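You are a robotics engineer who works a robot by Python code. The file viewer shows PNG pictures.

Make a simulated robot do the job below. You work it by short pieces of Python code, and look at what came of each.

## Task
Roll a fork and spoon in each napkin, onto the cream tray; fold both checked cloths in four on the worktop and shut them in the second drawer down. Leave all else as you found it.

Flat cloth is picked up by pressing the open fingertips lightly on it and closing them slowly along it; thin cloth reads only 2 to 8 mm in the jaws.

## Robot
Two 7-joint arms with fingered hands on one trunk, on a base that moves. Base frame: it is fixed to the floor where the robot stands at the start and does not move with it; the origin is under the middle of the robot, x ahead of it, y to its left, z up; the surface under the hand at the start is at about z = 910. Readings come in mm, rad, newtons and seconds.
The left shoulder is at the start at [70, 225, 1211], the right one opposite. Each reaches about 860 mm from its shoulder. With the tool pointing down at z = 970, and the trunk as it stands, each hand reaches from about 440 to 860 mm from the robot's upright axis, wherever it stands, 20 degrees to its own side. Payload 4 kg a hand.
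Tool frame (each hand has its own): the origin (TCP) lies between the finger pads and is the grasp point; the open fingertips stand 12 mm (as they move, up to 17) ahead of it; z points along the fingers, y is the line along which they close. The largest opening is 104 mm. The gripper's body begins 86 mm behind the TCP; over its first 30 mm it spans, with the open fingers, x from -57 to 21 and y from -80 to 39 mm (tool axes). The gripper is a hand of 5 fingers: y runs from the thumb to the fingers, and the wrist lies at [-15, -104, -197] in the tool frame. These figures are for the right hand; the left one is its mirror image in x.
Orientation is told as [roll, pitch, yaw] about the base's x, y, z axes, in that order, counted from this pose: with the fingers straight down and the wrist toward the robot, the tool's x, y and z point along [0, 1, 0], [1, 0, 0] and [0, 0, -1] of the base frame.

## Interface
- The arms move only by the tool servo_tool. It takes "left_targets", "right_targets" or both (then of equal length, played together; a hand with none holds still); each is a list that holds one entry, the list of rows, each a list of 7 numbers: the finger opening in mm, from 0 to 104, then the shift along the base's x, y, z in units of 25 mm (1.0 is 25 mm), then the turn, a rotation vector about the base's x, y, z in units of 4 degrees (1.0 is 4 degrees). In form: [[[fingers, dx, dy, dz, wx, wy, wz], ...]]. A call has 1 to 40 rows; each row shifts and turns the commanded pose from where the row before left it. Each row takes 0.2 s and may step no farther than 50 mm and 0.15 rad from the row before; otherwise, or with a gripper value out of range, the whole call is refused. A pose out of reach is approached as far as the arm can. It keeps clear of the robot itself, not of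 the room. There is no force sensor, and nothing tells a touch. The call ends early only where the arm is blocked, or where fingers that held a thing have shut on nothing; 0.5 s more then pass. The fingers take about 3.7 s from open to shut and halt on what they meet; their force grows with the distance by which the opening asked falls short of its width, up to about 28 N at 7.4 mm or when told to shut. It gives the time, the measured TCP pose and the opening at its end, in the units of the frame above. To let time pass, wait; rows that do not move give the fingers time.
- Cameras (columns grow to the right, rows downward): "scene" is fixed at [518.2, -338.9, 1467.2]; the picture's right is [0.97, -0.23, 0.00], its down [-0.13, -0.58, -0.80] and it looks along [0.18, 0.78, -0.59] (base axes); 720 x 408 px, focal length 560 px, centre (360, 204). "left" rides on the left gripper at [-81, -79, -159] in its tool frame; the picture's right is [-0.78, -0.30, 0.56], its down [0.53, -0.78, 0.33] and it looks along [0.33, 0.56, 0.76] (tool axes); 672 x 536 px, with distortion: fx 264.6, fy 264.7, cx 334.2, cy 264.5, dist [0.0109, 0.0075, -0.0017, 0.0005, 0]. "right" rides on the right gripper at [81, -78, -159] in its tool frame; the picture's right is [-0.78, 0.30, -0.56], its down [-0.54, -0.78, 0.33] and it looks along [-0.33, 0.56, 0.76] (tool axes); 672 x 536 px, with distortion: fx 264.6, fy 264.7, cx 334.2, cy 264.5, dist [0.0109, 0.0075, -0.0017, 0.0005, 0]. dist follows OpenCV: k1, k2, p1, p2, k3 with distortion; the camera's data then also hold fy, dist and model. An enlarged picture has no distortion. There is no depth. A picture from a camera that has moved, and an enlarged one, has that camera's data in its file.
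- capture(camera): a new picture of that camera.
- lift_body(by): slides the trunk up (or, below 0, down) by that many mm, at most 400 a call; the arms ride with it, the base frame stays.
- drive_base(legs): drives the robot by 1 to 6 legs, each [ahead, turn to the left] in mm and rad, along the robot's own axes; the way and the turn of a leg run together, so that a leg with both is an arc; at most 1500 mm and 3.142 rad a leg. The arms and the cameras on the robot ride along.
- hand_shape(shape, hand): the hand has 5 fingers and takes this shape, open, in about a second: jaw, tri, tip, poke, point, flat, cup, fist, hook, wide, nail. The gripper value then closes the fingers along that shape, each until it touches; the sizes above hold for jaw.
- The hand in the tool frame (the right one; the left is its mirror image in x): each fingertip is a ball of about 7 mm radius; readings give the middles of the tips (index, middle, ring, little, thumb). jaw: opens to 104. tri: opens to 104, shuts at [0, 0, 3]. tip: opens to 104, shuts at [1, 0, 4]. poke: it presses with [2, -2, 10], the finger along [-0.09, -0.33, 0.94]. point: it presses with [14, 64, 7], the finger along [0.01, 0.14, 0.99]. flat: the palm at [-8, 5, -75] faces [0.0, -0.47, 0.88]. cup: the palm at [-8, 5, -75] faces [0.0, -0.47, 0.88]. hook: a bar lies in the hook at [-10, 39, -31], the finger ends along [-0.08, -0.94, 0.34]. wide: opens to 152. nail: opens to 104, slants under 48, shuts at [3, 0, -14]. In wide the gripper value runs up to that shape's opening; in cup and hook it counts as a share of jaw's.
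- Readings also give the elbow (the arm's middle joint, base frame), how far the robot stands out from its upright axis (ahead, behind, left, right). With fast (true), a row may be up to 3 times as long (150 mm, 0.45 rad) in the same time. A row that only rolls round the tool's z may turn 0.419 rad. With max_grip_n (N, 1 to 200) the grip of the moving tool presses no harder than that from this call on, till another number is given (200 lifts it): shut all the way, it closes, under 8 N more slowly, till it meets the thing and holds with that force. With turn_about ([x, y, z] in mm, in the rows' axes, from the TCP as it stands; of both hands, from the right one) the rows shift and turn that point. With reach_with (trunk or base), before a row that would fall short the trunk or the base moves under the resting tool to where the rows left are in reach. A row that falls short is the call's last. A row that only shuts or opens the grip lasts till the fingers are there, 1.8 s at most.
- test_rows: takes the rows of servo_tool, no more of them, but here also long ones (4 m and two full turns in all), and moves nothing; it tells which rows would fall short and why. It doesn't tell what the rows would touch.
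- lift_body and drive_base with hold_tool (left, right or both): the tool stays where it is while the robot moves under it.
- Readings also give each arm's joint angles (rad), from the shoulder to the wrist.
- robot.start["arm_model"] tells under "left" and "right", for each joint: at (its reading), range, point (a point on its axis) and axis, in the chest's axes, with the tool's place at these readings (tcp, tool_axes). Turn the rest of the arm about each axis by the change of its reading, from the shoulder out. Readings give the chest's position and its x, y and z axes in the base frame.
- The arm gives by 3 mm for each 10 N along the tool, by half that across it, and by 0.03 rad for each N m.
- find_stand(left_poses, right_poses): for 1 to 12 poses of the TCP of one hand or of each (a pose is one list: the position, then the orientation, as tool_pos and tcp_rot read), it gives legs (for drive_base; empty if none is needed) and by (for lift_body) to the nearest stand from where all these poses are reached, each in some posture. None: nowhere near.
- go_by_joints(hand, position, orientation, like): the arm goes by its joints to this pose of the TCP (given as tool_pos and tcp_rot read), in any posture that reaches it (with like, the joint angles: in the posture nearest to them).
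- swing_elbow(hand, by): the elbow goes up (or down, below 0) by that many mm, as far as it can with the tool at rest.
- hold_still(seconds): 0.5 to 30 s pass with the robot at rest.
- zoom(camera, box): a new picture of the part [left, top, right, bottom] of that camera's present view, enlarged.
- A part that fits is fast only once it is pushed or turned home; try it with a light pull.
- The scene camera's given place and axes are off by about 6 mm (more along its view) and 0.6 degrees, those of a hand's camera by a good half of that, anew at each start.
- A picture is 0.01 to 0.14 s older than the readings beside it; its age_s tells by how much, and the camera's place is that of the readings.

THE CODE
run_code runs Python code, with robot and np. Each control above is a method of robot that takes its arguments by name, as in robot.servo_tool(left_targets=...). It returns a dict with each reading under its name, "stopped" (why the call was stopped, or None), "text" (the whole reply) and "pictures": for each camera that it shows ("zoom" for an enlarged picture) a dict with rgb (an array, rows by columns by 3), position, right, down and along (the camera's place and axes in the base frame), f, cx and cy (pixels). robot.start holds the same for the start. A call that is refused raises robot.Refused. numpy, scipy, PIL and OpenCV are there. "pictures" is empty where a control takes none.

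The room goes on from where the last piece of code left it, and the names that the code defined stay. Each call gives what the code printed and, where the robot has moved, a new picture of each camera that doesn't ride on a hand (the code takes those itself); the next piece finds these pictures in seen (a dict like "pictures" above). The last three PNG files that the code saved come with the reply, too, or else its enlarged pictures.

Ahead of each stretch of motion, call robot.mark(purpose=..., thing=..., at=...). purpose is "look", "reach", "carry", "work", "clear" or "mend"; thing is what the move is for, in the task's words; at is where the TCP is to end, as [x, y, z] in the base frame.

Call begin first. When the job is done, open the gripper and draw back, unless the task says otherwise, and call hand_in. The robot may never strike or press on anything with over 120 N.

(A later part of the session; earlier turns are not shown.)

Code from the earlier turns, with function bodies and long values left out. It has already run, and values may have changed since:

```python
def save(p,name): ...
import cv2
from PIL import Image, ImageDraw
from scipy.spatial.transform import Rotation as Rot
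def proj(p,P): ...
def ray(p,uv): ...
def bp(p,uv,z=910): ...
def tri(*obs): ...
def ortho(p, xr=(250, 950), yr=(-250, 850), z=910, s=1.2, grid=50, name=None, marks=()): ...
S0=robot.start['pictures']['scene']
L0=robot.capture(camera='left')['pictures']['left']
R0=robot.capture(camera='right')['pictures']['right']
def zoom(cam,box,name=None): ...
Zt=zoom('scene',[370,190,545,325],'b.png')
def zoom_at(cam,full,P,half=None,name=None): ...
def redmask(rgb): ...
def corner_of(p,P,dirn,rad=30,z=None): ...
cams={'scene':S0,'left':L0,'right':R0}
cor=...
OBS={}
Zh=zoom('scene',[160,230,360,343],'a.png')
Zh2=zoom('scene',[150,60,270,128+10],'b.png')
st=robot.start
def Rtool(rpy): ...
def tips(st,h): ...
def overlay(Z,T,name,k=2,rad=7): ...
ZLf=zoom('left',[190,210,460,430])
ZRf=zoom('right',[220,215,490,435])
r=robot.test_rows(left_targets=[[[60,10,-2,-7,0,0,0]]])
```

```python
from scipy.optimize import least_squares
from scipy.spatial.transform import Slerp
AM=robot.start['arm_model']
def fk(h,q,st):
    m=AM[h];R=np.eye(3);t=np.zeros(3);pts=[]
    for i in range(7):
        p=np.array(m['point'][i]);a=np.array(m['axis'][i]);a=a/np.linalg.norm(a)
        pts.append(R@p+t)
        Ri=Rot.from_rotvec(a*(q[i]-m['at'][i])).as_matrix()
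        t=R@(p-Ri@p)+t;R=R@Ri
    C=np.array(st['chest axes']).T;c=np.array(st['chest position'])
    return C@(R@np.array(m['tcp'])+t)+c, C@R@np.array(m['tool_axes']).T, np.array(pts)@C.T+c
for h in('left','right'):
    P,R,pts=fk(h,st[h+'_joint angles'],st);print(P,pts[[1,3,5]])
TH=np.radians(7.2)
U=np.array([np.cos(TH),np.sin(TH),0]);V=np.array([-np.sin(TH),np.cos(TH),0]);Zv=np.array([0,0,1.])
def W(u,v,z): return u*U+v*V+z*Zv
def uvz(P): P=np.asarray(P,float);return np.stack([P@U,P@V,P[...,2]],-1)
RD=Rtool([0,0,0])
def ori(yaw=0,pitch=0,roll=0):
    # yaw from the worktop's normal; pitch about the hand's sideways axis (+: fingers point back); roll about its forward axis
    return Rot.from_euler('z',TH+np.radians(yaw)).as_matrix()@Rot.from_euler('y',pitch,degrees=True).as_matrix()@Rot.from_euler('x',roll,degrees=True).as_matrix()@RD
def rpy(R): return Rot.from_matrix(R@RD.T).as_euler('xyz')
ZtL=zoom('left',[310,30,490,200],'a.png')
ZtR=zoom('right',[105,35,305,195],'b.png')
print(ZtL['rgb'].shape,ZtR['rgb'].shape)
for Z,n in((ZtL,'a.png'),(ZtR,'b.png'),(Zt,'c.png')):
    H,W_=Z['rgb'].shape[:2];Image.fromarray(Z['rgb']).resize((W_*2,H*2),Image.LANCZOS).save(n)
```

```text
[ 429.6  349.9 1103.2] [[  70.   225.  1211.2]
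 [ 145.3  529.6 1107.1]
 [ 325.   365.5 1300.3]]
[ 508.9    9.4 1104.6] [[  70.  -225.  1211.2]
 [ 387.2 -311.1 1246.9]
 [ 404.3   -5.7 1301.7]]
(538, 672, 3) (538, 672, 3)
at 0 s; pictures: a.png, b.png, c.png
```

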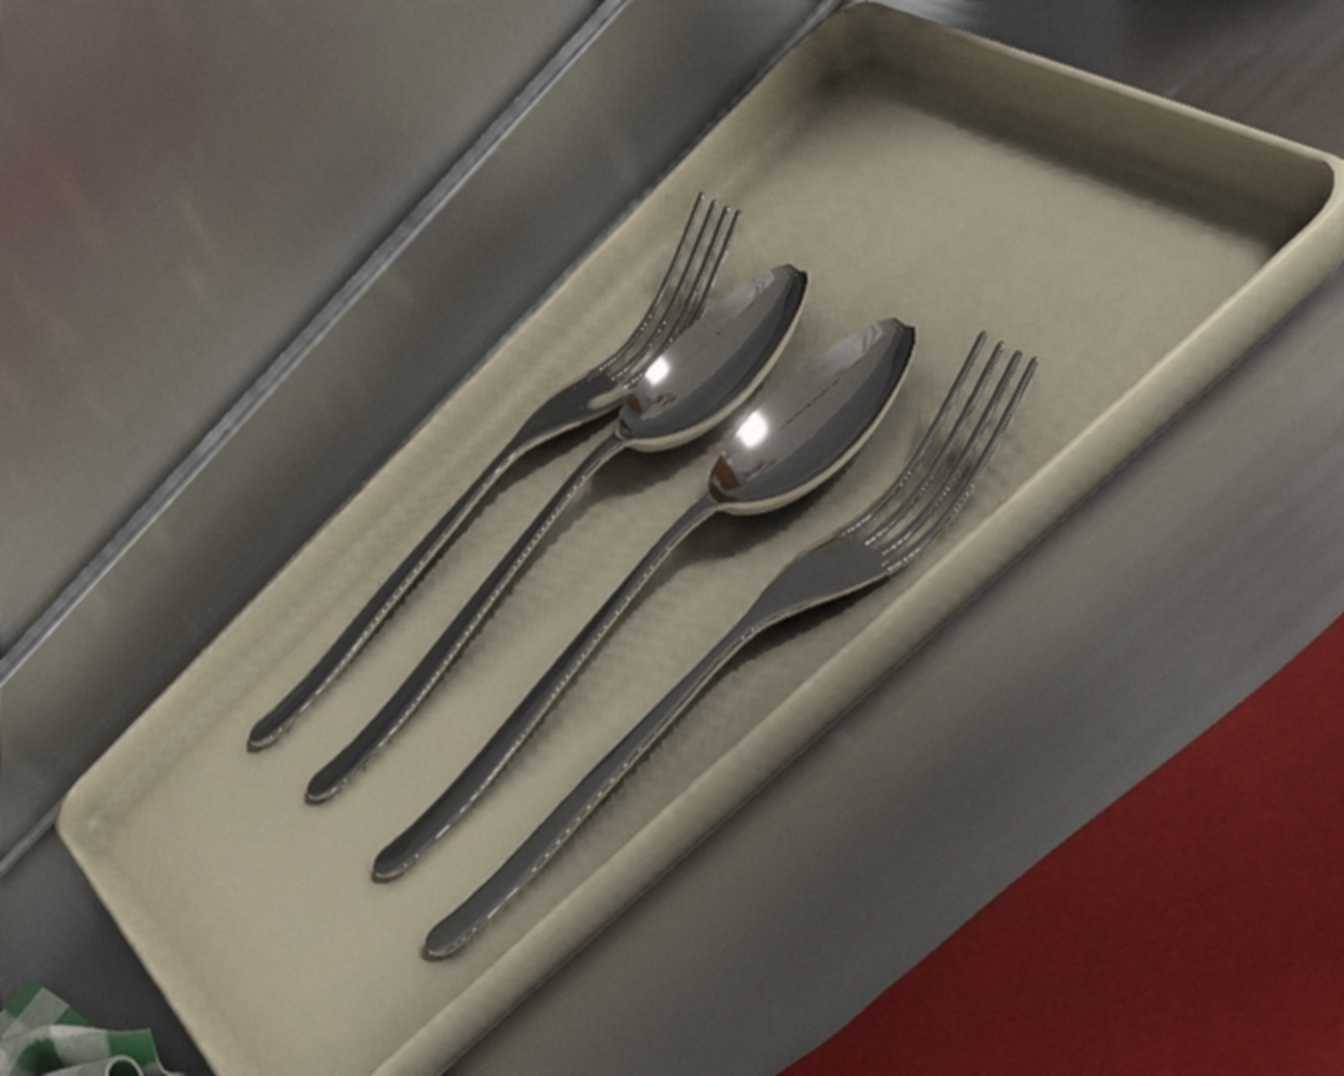

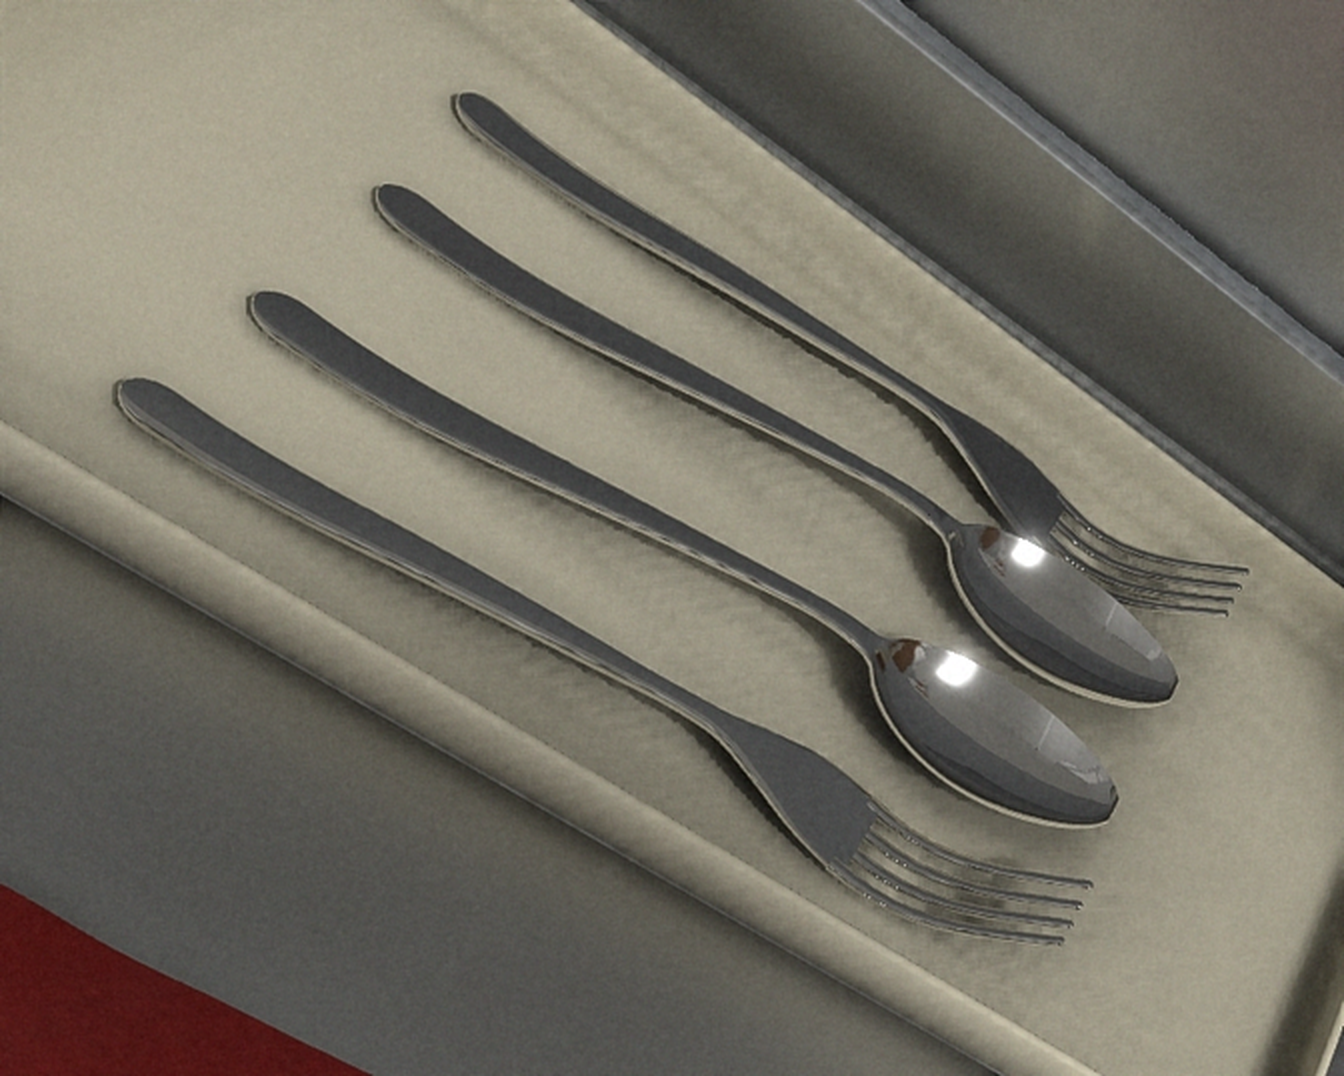

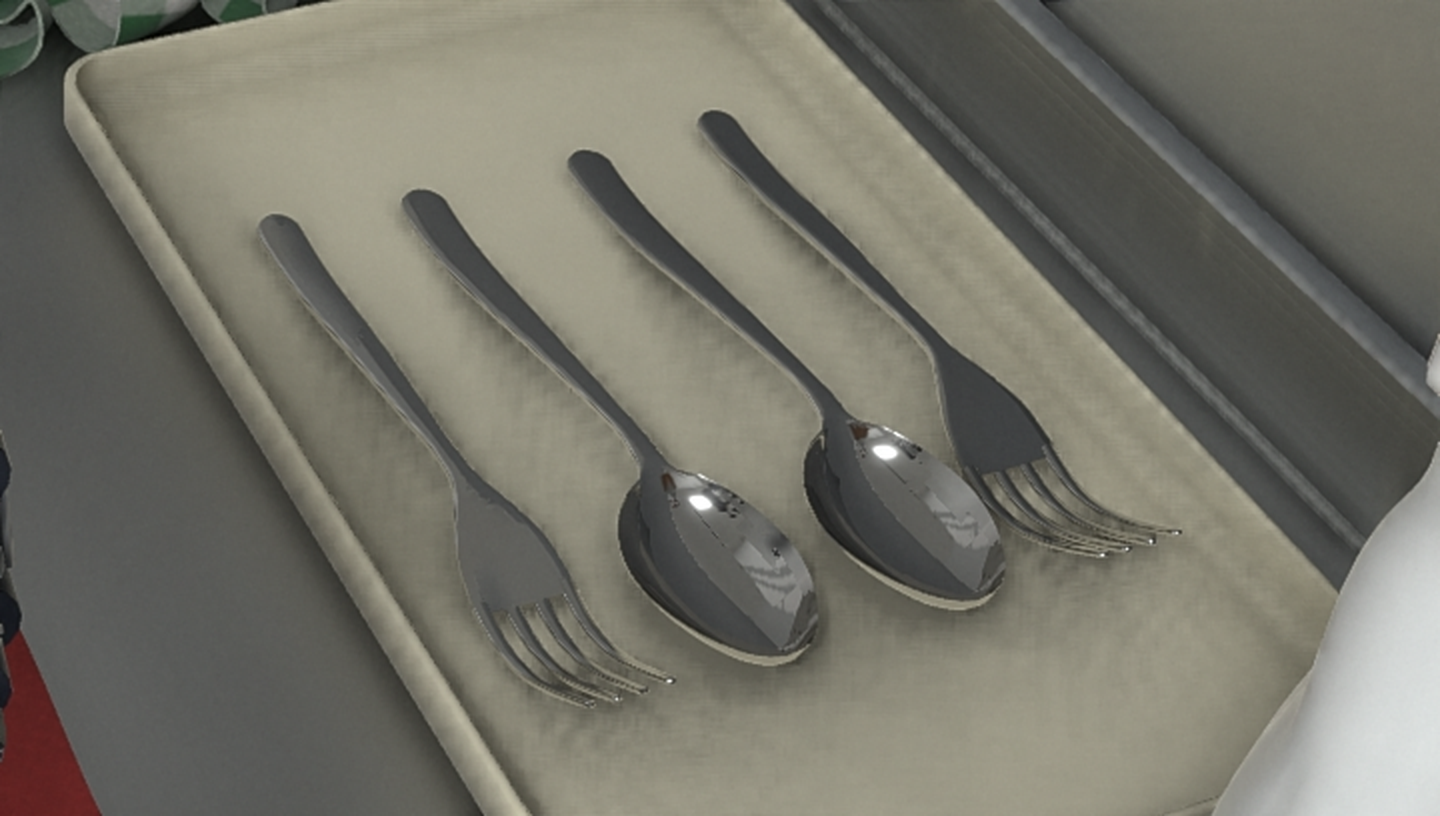

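```python
CAL={c:np.zeros(6) for c in('scene','left','right')}
def cor_(p,e):
    M=np.stack([p['right'],p['down'],p['along']],1)
    u_,s_,vt=np.linalg.svd(M);M=u_@vt
    M2=M@Rot.from_rotvec(e[3:]).as_matrix()
    q=dict(p);q['position']=np.array(p['position'])+M@e[:3];q['right'],q['down'],q['along']=M2.T
    return q
def C(p,c): return cor_(p,CAL[c])
F={}  # name -> list of (cam,pic,uv,sigma_px)
def add(n,c,p,uv,k=2,s=1.5): F.setdefault(n,[]).append((c,p,np.array(uv,float)/k,s))
pts={'F1e':((430,950),(120,388),(272,218)),'S1e':((380,873),(252,300),(417,193)),'S2e':((311,795),(380,192),(582,153)),'F2e':((253,743),(458,101),(712,114)),
'F1tn':((1035,359),(1062,941),(591,705)),'F1tf':((983,333),(1091,885),(672,680)),'F2tn':((738,210),(1226,613),(1103,555)),'F2tf':((700,194),(1247,571),(1179,533)),
'S1t':((905,323),(1115,803),(793,653)),'S2t':((797,269),(1175,688),(985,598)),'S1j':((712,497),(876,645),(653,465)),'S2j':((622,432),(952,528),(834,418)),
'F1n':((748,622),(712,720),(455,470)),'F2n':((515,450),(937,407),(935,352))}
for n,(l,r,s) in pts.items():
    sg=0.8 if 't' in n[2:] and n[0]=='F' else 2.5
    add(n,'left',ZtL,l,s=sg);add(n,'right',ZtR,r,s=sg);add(n,'scene',Zt,s,s=sg)
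for n,cl in (('n1fr',['scene','left','right']),('n1fl',['left','right']),('n1nl',['scene','left']),('n2fr',['scene','left'])):
    for c,z,uv in OBS[n]:
        if c in cl: add(n,c,z,uv+.5,k=1,s=2.5)
add('n1fl','scene',Zh,(1123,19),s=1.5)
ONTAB={'n1fr','n1fl','n1nl','n2fr'}
KNOWN=[] # (cam,pic,uv,P,sigma_mm)
TR=tips(robot.start,'right');TL=tips(robot.start,'left')
KNOWN+=[('scene',Zh,np.array((175,625))/2,TR[4],2),('scene',Zh,np.array((1222,603))/2,TR[3],2),('scene',Zh2,np.array((780,708))/2,TL[0],2)]
KNOWN+=[('left',ZLf,np.array(uv)/2,TL[i],2) for i,uv in ((0,(650,192)),(1,(579,242)),(2,(496,280)),(4,(866,922)))]
KNOWN+=[('right',ZRf,np.array(uv)/2,TR[i],2) for i,uv in ((0,(642,182)),(1,(715,237)),(2,(799,274)),(4,(418,932)))]
ZT=911.;ZPRI=(911,4)
def BA(verbose=True):
    global ZT,PT
    names=list(F);X0=[tri(*[(C(p,c),uv) for c,p,uv,s in F[n]])[0] for n in names]
    cl=list(CAL)
    def res(x):
        E={c:x[6*i:6*i+6]*np.array([1,1,1,1e-3,1e-3,1e-3]) for i,c in enumerate(cl)};z=x[18];X=x[19:].reshape(-1,3);r=[];cache={}
        def cc(p,c):
            if id(p) not in cache: cache[id(p)]=cor_(p,E[c])
            return cache[id(p)]
        for c in cl:
            k=1 if c=='scene' else .55
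            r+=list(E[c][:3]/(np.array([4,4,7])*k))+list(E[c][3:]/(np.radians(.45)*k))
        r.append((z-ZPRI[0])/ZPRI[1])
        for n,P in zip(names,X):
            for c,p,uv,s in F[n]: r+=list((proj(cc(p,c),P)-uv)/s)
            if n in ONTAB: r.append((P[2]-z)/.7)
        for c,p,uv,P,s in KNOWN:
            q=cc(p,c);r+=list((proj(q,P)-uv)/(s*q['f']/np.linalg.norm(P-q['position'])))
        return np.array(r)
    x0=np.r_[np.concatenate([CAL[c]*np.array([1,1,1,1e3,1e3,1e3]) for c in cl]),ZT,np.ravel(X0)]
    s=least_squares(res,x0,loss='soft_l1')
    for i,c in enumerate(cl): CAL[c]=s.x[6*i:6*i+6]*np.array([1,1,1,1e-3,1e-3,1e-3])
    ZT=s.x[18];PT=dict(zip(names,s.x[19:].reshape(-1,3)))
    sd=np.sqrt(np.diag(np.linalg.inv(s.jac.T@s.jac)))
    print('rms',np.sqrt(np.mean(s.fun**2)).round(2),'ZT',ZT.round(1),'+-',sd[18].round(1));print(s.x[:18].reshape(3,6))
    if verbose:
        for n in names: print(n,PT[n],uvz(PT[n]),tri(*[(C(p,c),uv) for c,p,uv,s_ in F[n]])[1])
BA()
```

```text
rms 0.44 ZT 913.0 +- 2.0
[[-4.   3.5 -4.3 -1.5 17.1  0.6]
 [ 1.5  0.5 -1.9 -5.4  5.5 -4.2]
 [-2.6 -2.5  2.6 -0.5 -2.1  0.2]]
F1e [716.2 308.  918.6] [749.2 215.9 918.6] [np.float64(0.2), np.float64(0.4), np.float64(0.3)]
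S1e [755.9 310.  918.2] [788.8 212.9 918.2] [np.float64(0.6), np.float64(0.7), np.float64(0.5)]
S2e [803.9 315.8 918.5] [837.2 212.5 918.5] [np.float64(0.3), np.float64(0.2), np.float64(0.2)]
F2e [843.9 324.1 918.5] [877.9 215.7 918.5] [np.float64(0.4), np.float64(0.3), np.float64(0.3)]
F1tn [731.1 113.8 936.3] [739.6  21.3 936.3] [np.float64(0.0), np.float64(0.1), np.float64(0.1)]
F1tf [750.2 116.2 936.6] [758.8  21.3 936.6] [np.float64(0.1), np.float64(0.2), np.float64(0.2)]
F2tn [857.2 129.5 937.3] [866.7  21.1 937.3] [np.float64(0.3), np.float64(0.1), np.float64(0.3)]
F2tf [877.2 132.1 936.8] [886.8  21.2 936.8] [np.float64(0.1), np.float64(0.1), np.float64(0.1)]
S1t [781.3 122.8 930.9] [790.5  23.9 930.9] [np.float64(1.0), np.float64(0.9), np.float64(0.1)]
S2t [829.3 128.6 930.5] [838.9  23.7 930.5] [np.float64(0.5), np.float64(0.2), np.float64(0.3)]
S1j [771.7 182.7 933.7] [788.5  84.6 933.7] [np.float64(0.2), np.float64(0.4), np.float64(0.2)]
S2j [818.7 188.3 934.1] [835.9  84.2 934.1] [np.float64(0.1), np.float64(0.2), np.float64(0.2)]
F1n [728.3 195.6 929.6] [747.1 102.7 929.6] [np.float64(0.3), np.float64(0.5), np.float64(0.3)]
F2n [855.9 211.1 928.3] [875.7 102.2 928.3] [np.float64(0.4), np.float64(1.0), np.float64(0.6)]
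n1fr [650.   43.3 912.9] [650.3 -38.5 912.9] [np.float64(0.3), np.float64(0.3), np.float64(0.1)]
n1fl [612.8 322.  913.5] [648.3 242.6 913.5] [np.float64(0.1), np.float64(0.2), np.float64(0.1)]
n1nl [330.6 290.1 912.9] [364.4 246.4 912.9] [np.float64(0.1), np.float64(0.1)]
n2fr [602.  370.1 912.8] [643.6 291.7 912.8] [np.float64(0.4), np.float64(0.4)]
at 0 s; pictures: none, as the robot has not moved
```

```python
from scipy.interpolate import PchipInterpolator,CubicHermiteSpline
ST=dict(robot.start)
CMD={h:[np.array(ST[h+'_tool_pos'],float),Rtool(ST[h+'_tcp_rot']),104.] for h in('left','right')}
def herm(t,Y):
    Y=np.array(Y,float);t=np.array(t,float)
    d=PchipInterpolator(t,Y).derivative()(t) if len(t)>2 else np.zeros_like(Y)
    d[0]=0;d[-1]=0
    return CubicHermiteSpline(t,Y,d)
def plan(h,wps,start=None,lin=False):
    # wps: (pos or None, R or None, grip or None, rows) -> list of (pos,R,grip)
    p,R,g=start or CMD[h];R0_=R;t=[0];Y=[np.r_[p,0,0,0,g]]
    for P,Q,G,n in wps:
        p=p if P is None else np.array(P,float);R=R if Q is None else Q;g=g if G is None else G
        t.append(t[-1]+n);Y.append(np.r_[p,Rot.from_matrix(R@R0_.T).as_rotvec(),g])
    k=np.arange(1,t[-1]+1)
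    y=np.stack([np.interp(k,t,c) for c in np.array(Y).T],1) if lin else herm(t,Y)(k)
    return [(a[:3],Rot.from_rotvec(a[3:6]).as_matrix()@R0_,float(max(a[6],0))) for a in y]
def torows(h,path,start=None):
    p,R,g=start or CMD[h];rows=[]
    for P,Q,G in path:
        rows.append([round(float(G),2)]+[float(x) for x in (P-p)/25]+[float(x) for x in np.degrees(Rot.from_matrix(Q@R.T).as_rotvec())/4]);p,R=P,Q
    return rows
def pad(L,R):
    if L is not None and R is not None:
        n=max(len(L),len(R));L=L+[L[-1]]*(n-len(L));R=R+[R[-1]]*(n-len(R))
    return L,R
def test(L=None,R=None):
    L,R=pad(L,R);kw={}
    if L is not None: kw['left_targets']=[torows('left',L)]
    if R is not None: kw['right_targets']=[torows('right',R)]
    r=robot.test_rows(**kw);print('\n'.join(l for l in r['text'].split('\n') if 'fingertips' not in l));return r
def angles(R):
    e=Rot.from_matrix(Rot.from_euler('z',-TH).as_matrix()@R@RD.T).as_euler('xyz',degrees=True);return e[::-1]
LOG=[];TIPZ={}
def show(hs=('left','right')):
    for h in hs:
        P=np.array(ST[h+'_tool_pos']);R=Rtool(ST[h+'_tcp_rot'])
        print(h,'uvz',uvz(P),'ypr',angles(R),'gap',ST[h+'_finger_gap'],'| err',uvz(P-CMD[h][0]),np.degrees(Rot.from_matrix(R@CMD[h][1].T).as_rotvec()),'| elbow uvz',uvz(ST[h+'_elbow']),'q',np.round(ST[h+'_joint angles'],2).tolist())
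    print('clock',ST['clock'],'base',ST['robot x, y, heading'],'chest z',ST['chest position'][2])
def upd(r):
    ST.update({k:v for k,v in r.items() if k!='pictures'});LOG.append(dict(ST))
def sync(h):
    CMD[h][0]=np.array(ST[h+'_tool_pos'],float);CMD[h][1]=Rtool(ST[h+'_tcp_rot'])
def go(L=None,R=None,quiet=False,**kw):
    L,R=pad(L,R);n=len(L if L is not None else R)
    for h,pa in(('left',L),('right',R)):
        if pa is not None:
            a=np.array(torows(h,pa));m=np.linalg.norm(a[:,1:4],axis=1).max()*25;w=np.linalg.norm(a[:,4:],axis=1).max()*4
            assert kw.get('fast') or (m<=49.9 and w<=8.55),(h,m,w)
    for i in range(0,n,40):
        k=dict(kw)
        if L is not None:k['left_targets']=[torows('left',L[i:i+40])]
        if R is not None:k['right_targets']=[torows('right',R[i:i+40])]
        r=robot.servo_tool(**k);upd(r)
        for h,pa in(('left',L),('right',R)):
            if pa is not None: CMD[h]=list(pa[i:i+40][-1])
        if r['stopped']:
            print('STOPPED',r['stopped']);print(r['text']);show();raise RuntimeError('stopped')
    if not quiet: show([h for h,pa in(('left',L),('right',R)) if pa is not None])
    return r
def mark(purpose,thing,at): robot.mark(purpose=purpose,thing=thing,at=[float(round(x,1)) for x in at])
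for nm,P,R in [('S1',W(789,112,928),ori()),('S2',W(837,112,928),ori()),('F2',W(877,120,928),ori()),('F2p',W(877,120,928),ori(0,-12)),
               ('n1+45',W(540,100,930),ori(0,45)),('n1-50',W(480,100,945),ori(0,-50)),('n2+45',W(540,435,930),ori(0,45)),('n2-50',W(480,435,945),ori(0,-50)),('n1-50b',W(420,100,945),ori(0,-50))]:
    print(nm);test(plan('left',[(P,R,30,20)]))
print(robot.find_stand(left_poses=[list(W(877,120,928))+list(rpy(ori())),list(W(540,435,930))+list(rpy(ori(0,45))),list(W(480,100,945))+list(rpy(ori(0,-50)))])['text'])
```

```text
S1
every row is in reach
S2
left hand would fall short: row 20 (row 20: the arm is stretched; short by 5.0 mm and 0.0 rad; the last pose is in reach with the trunk moved by -50.0 mm; with reach_with the robot looks for a place from which the rows are in reach)
F2
left hand would fall short: row 17, 18, 19, 20 (row 17: the arm is stretched; short by 18.0 mm and 0.0 rad; no clear posture reaches the last pose from here; it does with the base 100.0 mm ahead and 0.0 to the left; with reach_with the robot looks for a place from which the rows are in reach)
F2p
left hand would fall short: row 19, 20 (row 19: the arm is stretched; short by 7.0 mm and 0.0 rad; the last pose is in reach with the trunk moved by -100.0 mm; with reach_with the robot looks for a place from which the rows are in reach)
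n1+45
every row is in reach
n1-50
left hand would fall short: row 7, 8, 9, 10, 11, 12, 13, 14, 15, 16, 17, 18, 20 (row 7: joint 4 at its end (1 is at the shoulder); short by 4.0 mm and 0.017 rad; another posture of the arm reaches the last pose; with reach_with the robot looks for a place from which the rows are in reach)
n2+45
every row is in reach
n2-50
every row is in reach
n1-50b
left hand would fall short: row 7, 8, 9, 10, 11, 12, 13, 14, 15, 16, 17, 18, 19 (row 7: joint 4 at its end (1 is at the shoulder); short by 18.0 mm and 0.07 rad; another posture of the arm reaches the last pose; with reach_with the robot looks for a place from which the rows are in reach)
legs: [[75.0, 0.0], [0.0, -0.524]]
by: 100.0
at 0 s; pictures: scene
```

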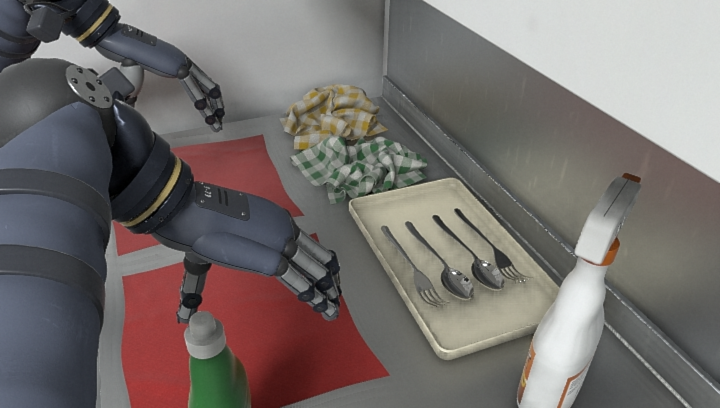

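```python
pr=plan('right',[(W(506,-54,1172),ori(-5),None,4),(W(470,-150,1178),ori(20),None,5),(W(410,-255,1100),ori(55),None,6)])
test(R=pr)
BOT=np.array([467.,-30,1137])
tp=np.array(ST['right_fingertips'])
for P,R,g in pr:
    T=P+tp@R.T
    d=[np.hypot(np.linalg.norm(t[:2]-BOT[:2]),max(0,t[2]-BOT[2])) for t in T]
    print(uvz(P),np.round(d))
```

```text
right hand would fall short: row 13, 14, 15 (row 13: joint 7 at its end (1 is at the shoulder); short by 8.0 mm and 0.035 rad; another posture of the arm reaches the last pose; with reach_with the robot looks for a place from which the rows are in reach)
[ 506.2  -54.2 1114.3] [110. 104. 102. 100.  43.]
[ 506.1  -54.1 1136.9] [111. 105. 102. 102.  42.]
[ 506.1  -54.  1160.1] [113. 107. 105. 109.  47.]
[ 506.  -54. 1172.] [116. 110. 109. 114.  53.]
[ 503.5  -61.  1174.1] [113. 108. 108. 116.  48.]
[ 497.2  -79.  1175.8] [104. 102. 107. 117.  43.]
[ 488.5 -103.  1177. ] [ 94.  97. 106. 120.  53.]
[ 479.  -128.2 1177.7] [ 86.  94. 107. 124.  77.]
[ 470. -150. 1178.] [ 82.  94. 110. 129. 101.]
[ 459.9 -170.6 1172.2] [ 78.  93. 110. 130. 125.]
[ 447.2 -193.6 1157.8] [ 77.  94. 111. 130. 152.]
[ 433.8 -216.3 1139. ] [ 86. 101. 116. 132. 181.]
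[ 421.9 -236.  1120.2] [100. 112. 124. 137. 207.]
[ 413.3 -249.8 1105.8] [112. 121. 131. 143. 224.]
[ 410. -255. 1100.] [117. 125. 134. 145. 231.]
at 0 s; pictures: scene
```

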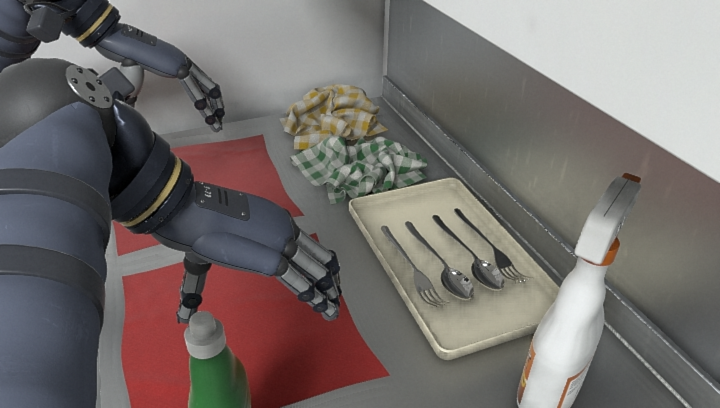

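```python
pr=plan('right',[(W(506,-54,1172),ori(-5),None,4),(W(470,-155,1180),ori(12),None,5),(W(415,-265,1110),ori(35),None,6)])
r=test(R=pr)
assert 'every row' in r['text']
mark('clear','right hand away from the napkins',pr[-1][0])
go(R=pr)
R1=robot.capture(camera='right')['pictures']['right'];save(R1,'a.png')
mark('reach','spoon on the tray',W(789,112,1000))
r=robot.drive_base(legs=[[0,-0.315]]);upd(r);print(r['text'])
sync('left');sync('right');show()
R2=robot.capture(camera='right')['pictures']['right'];save(R2,'b.png')
L2=robot.capture(camera='left')['pictures']['left'];save(L2,'c.png')
```

```text
every row is in reach
right uvz [ 414.9 -265.  1109.5] ypr [35.3  0.   0. ] gap 103.7 | err [-0.1  0.  -0.5] [ 0.  -0.   0.3] | elbow uvz [ 135.3 -548.3 1202. ] q [1.43, 1.21, -1.06, 2.19, -1.55, 1.28, -2.89]
clock 3.5 base [1.5, 3.3, -0.003] chest z 1211.2
clock: 5.3
left_tool_pos: [516.9, 199.4, 1103.3]
left_tcp_rot: [-0.002, 0.0, -0.314]
left_finger_gap: 103.7
left_shape: jaw
left_fingertips: [[-5.5, 57.9, 3.0], [11.1, 59.5, 3.9], [27.9, 59.1, -0.2], [43.1, 57.6, -19.3], [0.4, -59.3, 2.5]]
left_joint angles: [0.471, 1.173, 0.079, 2.279, 1.201, -1.742, 0.627]
left_elbow: [302.0, 459.0, 1108.0]
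right_tool_pos: [357.5, -339.4, 1109.5]
right_tcp_rot: [-0.002, 0.002, 0.417]
right_finger_gap: 103.7
right_shape: jaw
right_fingertips: [[6.6, 58.2, 2.2], [-11.1, 58.4, 3.9], [-27.9, 59.1, -0.5], [-42.5, 57.5, -19.0], [-0.3, -58.9, 1.8]]
right_joint angles: [1.433, 1.208, -1.066, 2.19, -1.555, 1.281, -2.876]
right_elbow: [30.0, -564.0, 1202.0]
trunk travel left (down, up): [-706.0, 234.0]
robot x, y, heading: [-1.8, -0.5, -0.319]
stands out: [530.0, 270.0, 610.0, 600.0]
chest position: [0.0, -0.5, 1211.2]
chest axes: [[0.9506, -0.3103, -0.0001], [0.3103, 0.9506, 0.0004], [0.0, -0.0004, 1.0]]
left uvz [ 537.8  133.  1103.3] ypr [-25.2   0.   -0.1] gap 103.7 | err [0. 0. 0.] [0. 0. 0.] | elbow uvz [ 357.1  417.5 1108. ] q [0.47, 1.17, 0.08, 2.28, 1.2, -1.74, 0.63]
right uvz [ 312.1 -381.5 1109.5] ypr [16.7  0.1 -0.1] gap 103.7 | err [0. 0. 0.] [0. 0. 0.] | elbow uvz [ -40.9 -563.3 1202. ] q [1.43, 1.21, -1.07, 2.19, -1.56, 1.28, -2.88]
clock 5.3 base [-1.8, -0.5, -0.319] chest z 1211.2
at 5 s; pictures: scene, a.png, b.png, c.png
```

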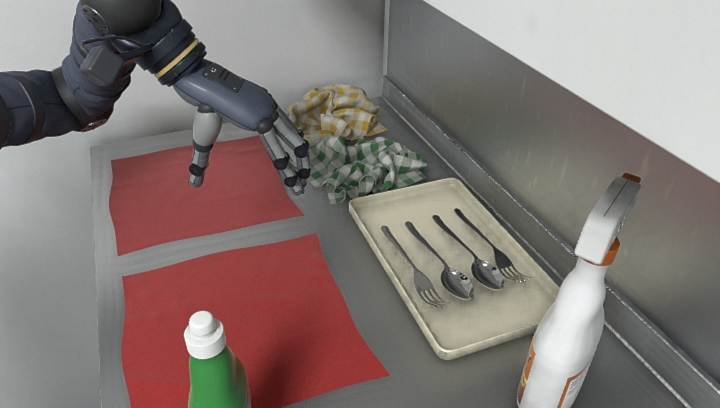

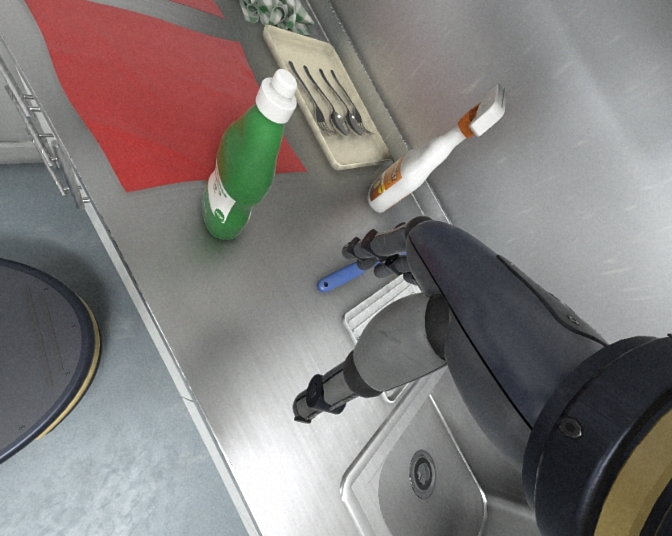

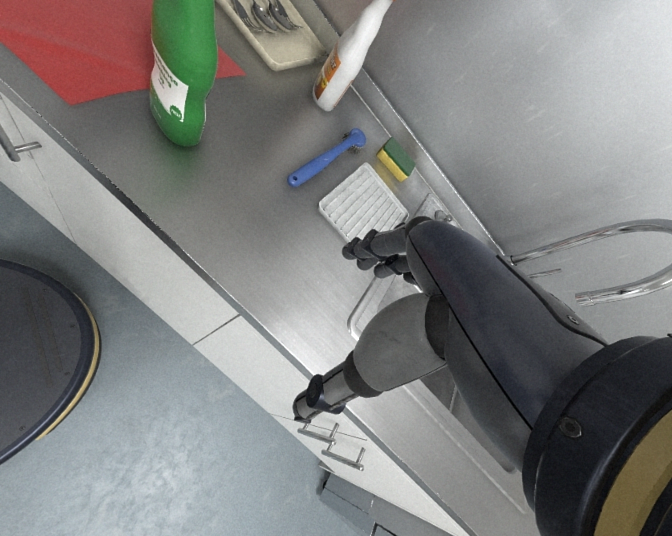

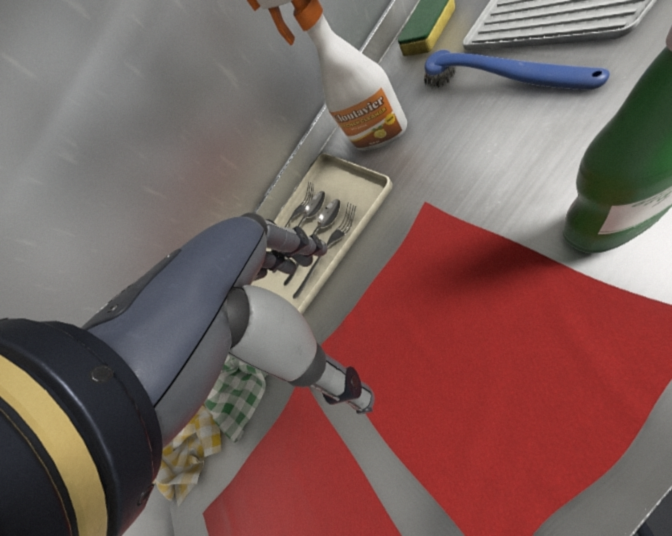

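```python
pl=plan('left',[(W(789,113,965),ori(),28,14)])
test(L=pl)
mark('reach','spoon on the tray',pl[-1][0])
go(L=pl);print(ST['left_fingertips'])
def cap(c,name=None):
    p=robot.capture(camera=c)['pictures'][c]
    if name: save(p,name)
    return p
def big(p,name,k=2,P=None,c=None,rad=1.0):
    if P is None:
        H,W_=p['rgb'].shape[:2];Image.fromarray(p['rgb']).resize((W_*k,H*k),Image.LANCZOS).save(name)
    else: overlay(C(p,c),P,name,k,rad)
L3=cap('left')
Z3=zoom_at('left',L3,W(810,100,925),half=150)
names=['F1e','S1e','S2e','F2e','F1tn','F1tf','F2tn','F2tf','S1t','S2t','S1j','S2j','F1n','F2n']
big(Z3,'a.png',P=[PT[n] for n in names],c='left')
Z4=zoom_at('scene',S0,W(789,113,950),half=110);big(Z4,'b.png',P=tips(ST,'left'),c='scene',rad=7)
```

```text
every row is in reach
left uvz [789.6 113.  964.6] ypr [0.  0.1 0.1] gap 27.1 | err [ 0.6  0.  -0.4] [0.1 0.1 0. ] | elbow uvz [ 434.7  281.7 1064. ] q [0.87, 0.74, -0.46, 1.32, 0.54, -1.39, 0.57]
clock 8.6 base [-1.8, -0.5, -0.319] chest z 1211.6
[[-5.8, 18.0, 4.6], [10.8, 20.2, 4.0], [26.2, 21.3, -0.2], [42.0, 24.0, -11.4], [-0.7, -19.5, 2.7]]
at 9 s; pictures: scene, a.png, b.png
```

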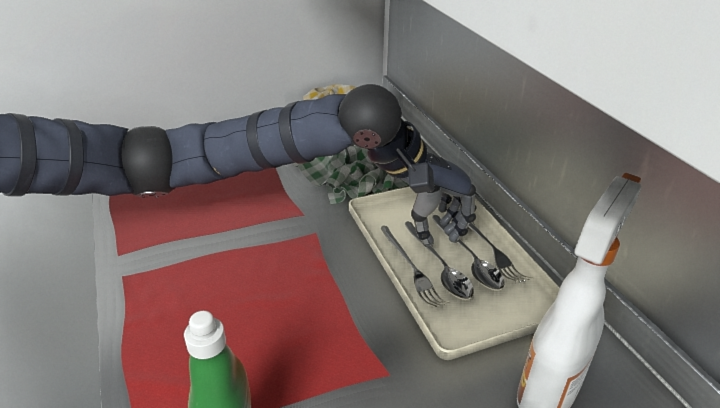

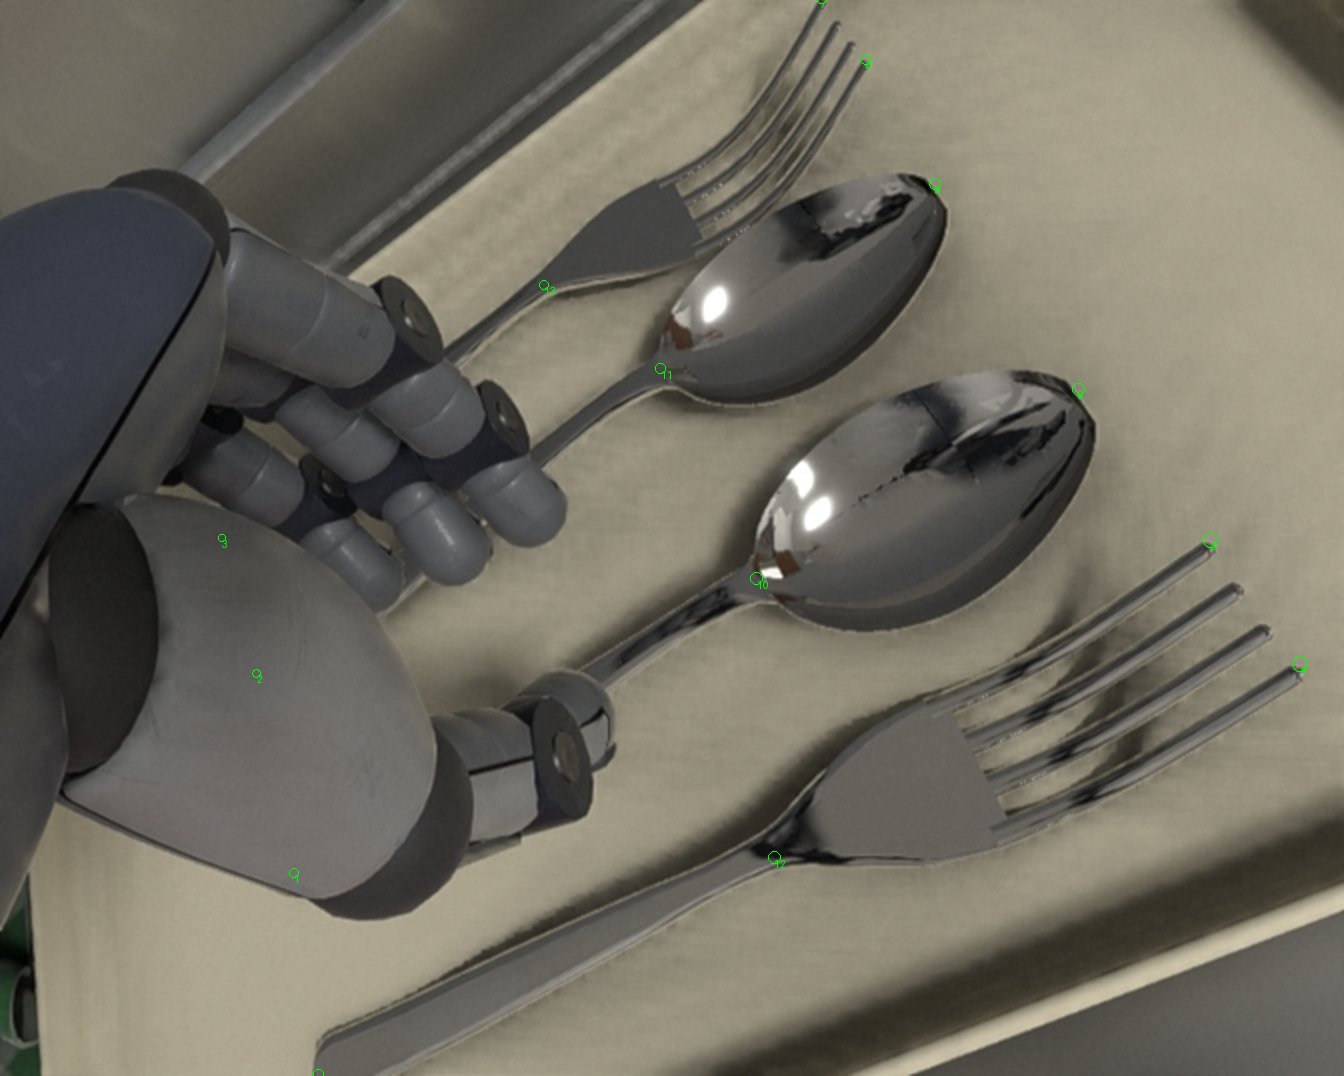

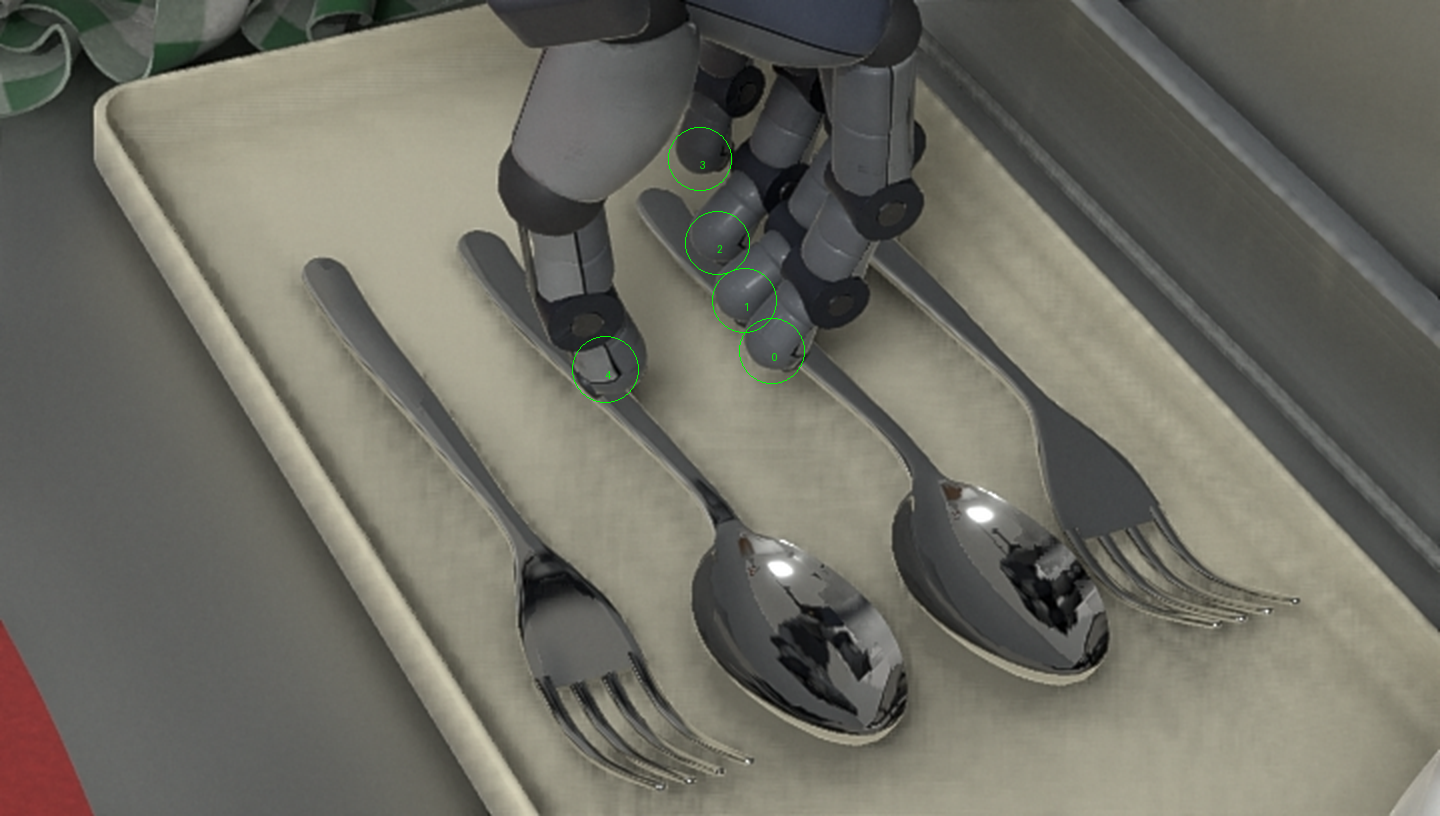

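```python
for n,uv,s in (('F1tn',(1299,673),.8),('F1tf',(1209,548),.8),('F2tn',(866,63),.8),('S1t',(1075,390),2.5),('S2t',(933,187),2.5),('S1j',(752,580),2.5),('S2j',(660,368),2.5)): add(n,'left',Z3,uv,s=s)
T=tips(ST,'left')
KNOWN+=[('scene',Z4,np.array(uv)/2,T[i],2) for i,uv in ((0,(775,341)),(1,(746,292)),(2,(719,235)),(3,(703,147)),(4,(612,364)))]
BA(False)
for n in names: print(n,uvz(PT[n]))
s1u=(uvz(PT['S1j'])[0]*.8+uvz(PT['S1e'])[0]*.2)
P=W(s1u,112,ZT+18)
mark('reach','spoon on the tray',P)
go(L=plan('left',[(P,None,28,4)]))
go(L=plan('left',[(None,None,0,1)]),max_grip_n=10);print(ST['left_fingertips'])
mark('carry','spoon to the right napkin',W(540,112,ZT+17))
go(L=plan('left',[(P+[0,0,35],None,0,4)]));print(ST['left_fingertips'])
L4=cap('left');big(zoom_at('left',L4,CMD['left'][0],half=150),'a.png')
big(zoom_at('scene',S0,W(789,113,950),half=110),'b.png')
```

```text
rms 0.45 ZT 913.0 +- 1.2
[[-4.3  3.1 -3.  -3.  16.8  1.4]
 [ 2.2  0.  -1.6 -6.9  6.3 -4.3]
 [-2.9 -2.4  3.1 -1.6 -2.6 -0.6]]
F1e [748.3 215.4 918.2]
S1e [787.9 212.5 917.7]
S2e [836.2 212.2 918. ]
F2e [876.8 215.4 917.8]
F1tn [738.5  21.3 936.1]
F1tf [757.9  21.3 936.3]
F2tn [865.6  20.9 936.8]
F2tf [885.8  21.2 936.2]
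S1t [790.2  23.9 930.4]
S2t [838.   23.6 930.1]
S1j [788.1  84.5 933.1]
S2j [835.3  83.9 933.4]
F1n [746.2 102.5 929.3]
F2n [874.6 102.  927.7]
left uvz [788.5 113.  931.2] ypr [0.  0.  0.1] gap 26.7 | err [0.4 1.  0.2] [0.1 0.  0. ] | elbow uvz [ 426.8  282.7 1051. ] q [0.81, 0.73, -0.46, 1.3, 0.52, -1.32, 0.58]
clock 9.9 base [-1.8, -0.5, -0.319] chest z 1211.6
left uvz [788.6 112.8 931.7] ypr [0.  0.  0.2] gap 3.0 | err [0.5 0.8 0.7] [0.2 0.  0. ] | elbow uvz [ 426.8  282.7 1051. ] q [0.81, 0.73, -0.46, 1.3, 0.52, -1.33, 0.58]
clock 11.6 base [-1.8, -0.5, -0.319] chest z 1211.6
[[-5.9, 5.3, 4.3], [10.9, 5.6, 3.2], [27.6, 2.0, -0.2], [42.9, 2.6, -12.2], [-0.5, -9.6, 2.0]]
left uvz [788.6 112.5 966.1] ypr [0.  0.  0.1] gap 0.2 | err [0.5 0.5 0.1] [0.1 0.  0. ] | elbow uvz [ 433.7  281.9 1063. ] q [0.86, 0.74, -0.45, 1.33, 0.54, -1.4, 0.57]
clock 12.9 base [-1.8, -0.5, -0.319] chest z 1211.6
[[-5.7, 3.3, 2.6], [11.1, 4.7, 4.2], [27.4, -0.6, 0.0], [43.1, 2.5, -12.0], [-0.1, -8.3, 2.3]]
at 13 s; pictures: scene, a.png, b.png
```

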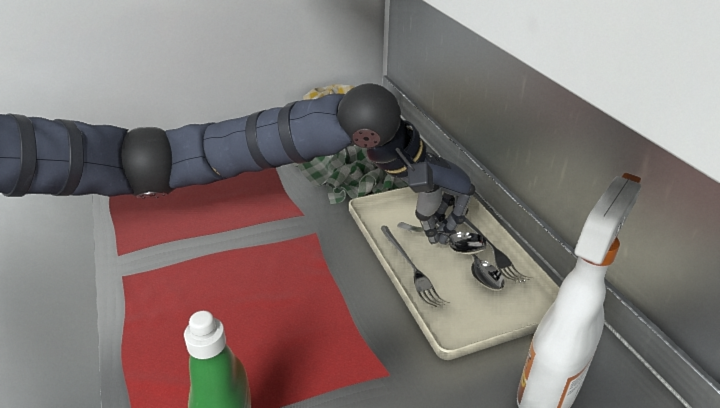

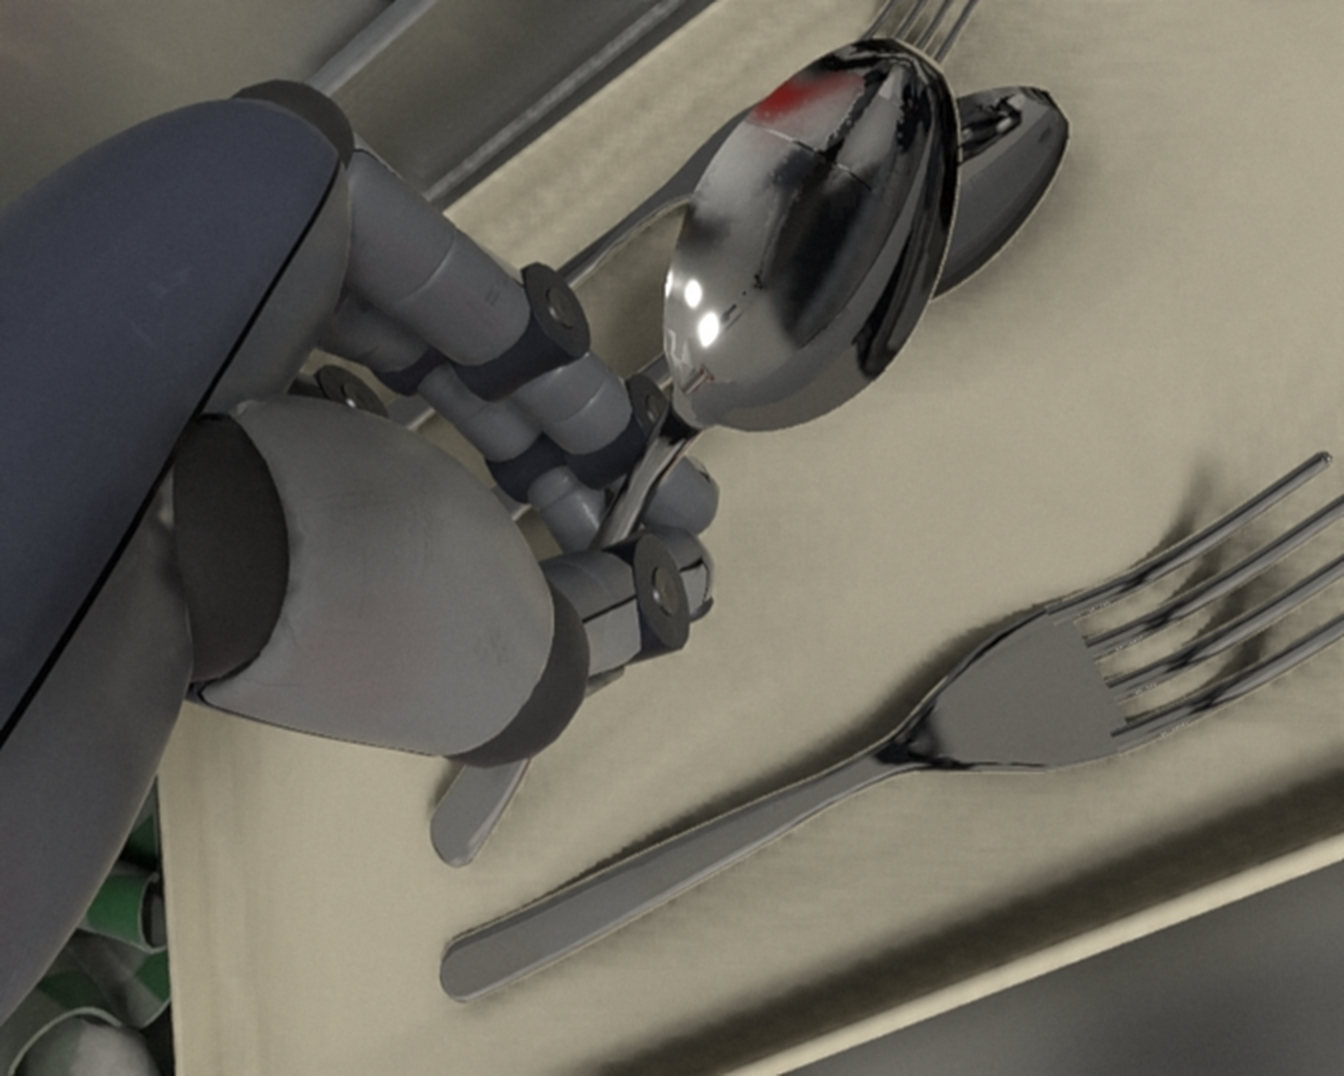

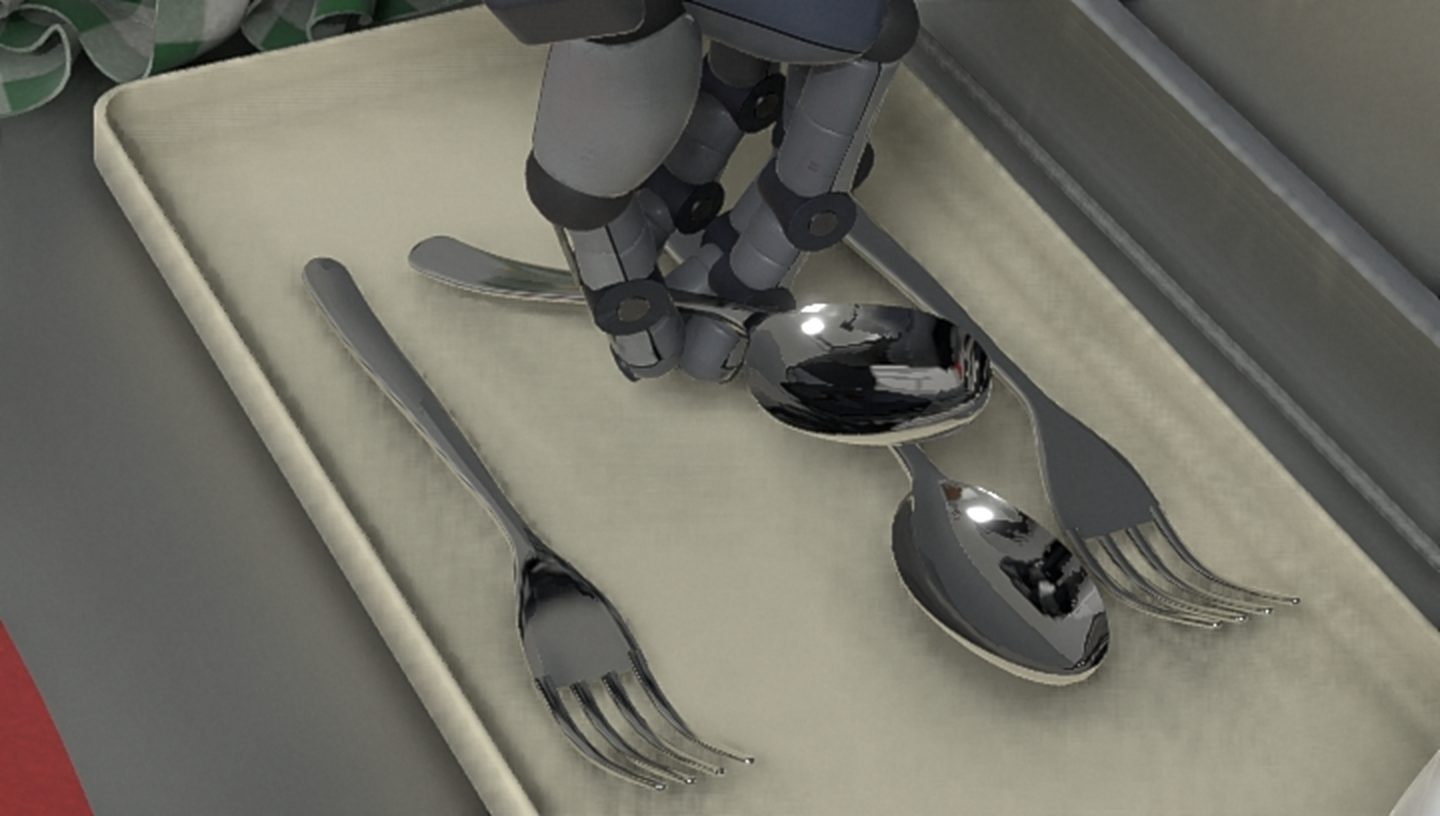

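```python
Za=zoom_at('left',L4,CMD['left'][0],half=150);Zb=zoom_at('scene',S0,W(789,113,950),half=110)
def T2(*o,k=2):
    X,e=tri(*[(C(p,c),np.array(uv)/k) for c,p,uv in o]);return uvz(X),np.array(e)
print('end',T2(('left',Za,(447,858)),('scene',Zb,(420,252))))
print('tip',T2(('left',Za,(897,45)),('scene',Zb,(985,350))))
print('junction',T2(('left',Za,(685,425)),('scene',Zb,(755,322))))
print(uvz(tips(ST,'left')))
```

```text
end (array([768. , 200.6, 926.9]), array([0.2, 0.2]))
tip (array([ 805.6,   36.7, 1013.2]), array([2.8, 2.8]))
junction (array([791.8,  92.4, 982.9]), array([0.3, 0.3]))
[[791.9 106.9 963.5]
 [793.3 123.7 961.9]
 [788.  139.9 966.2]
 [791.1 155.6 978.2]
 [780.3 112.4 963.8]]
at 13 s; pictures: 067_zoom.png, 068_zoom.png
```

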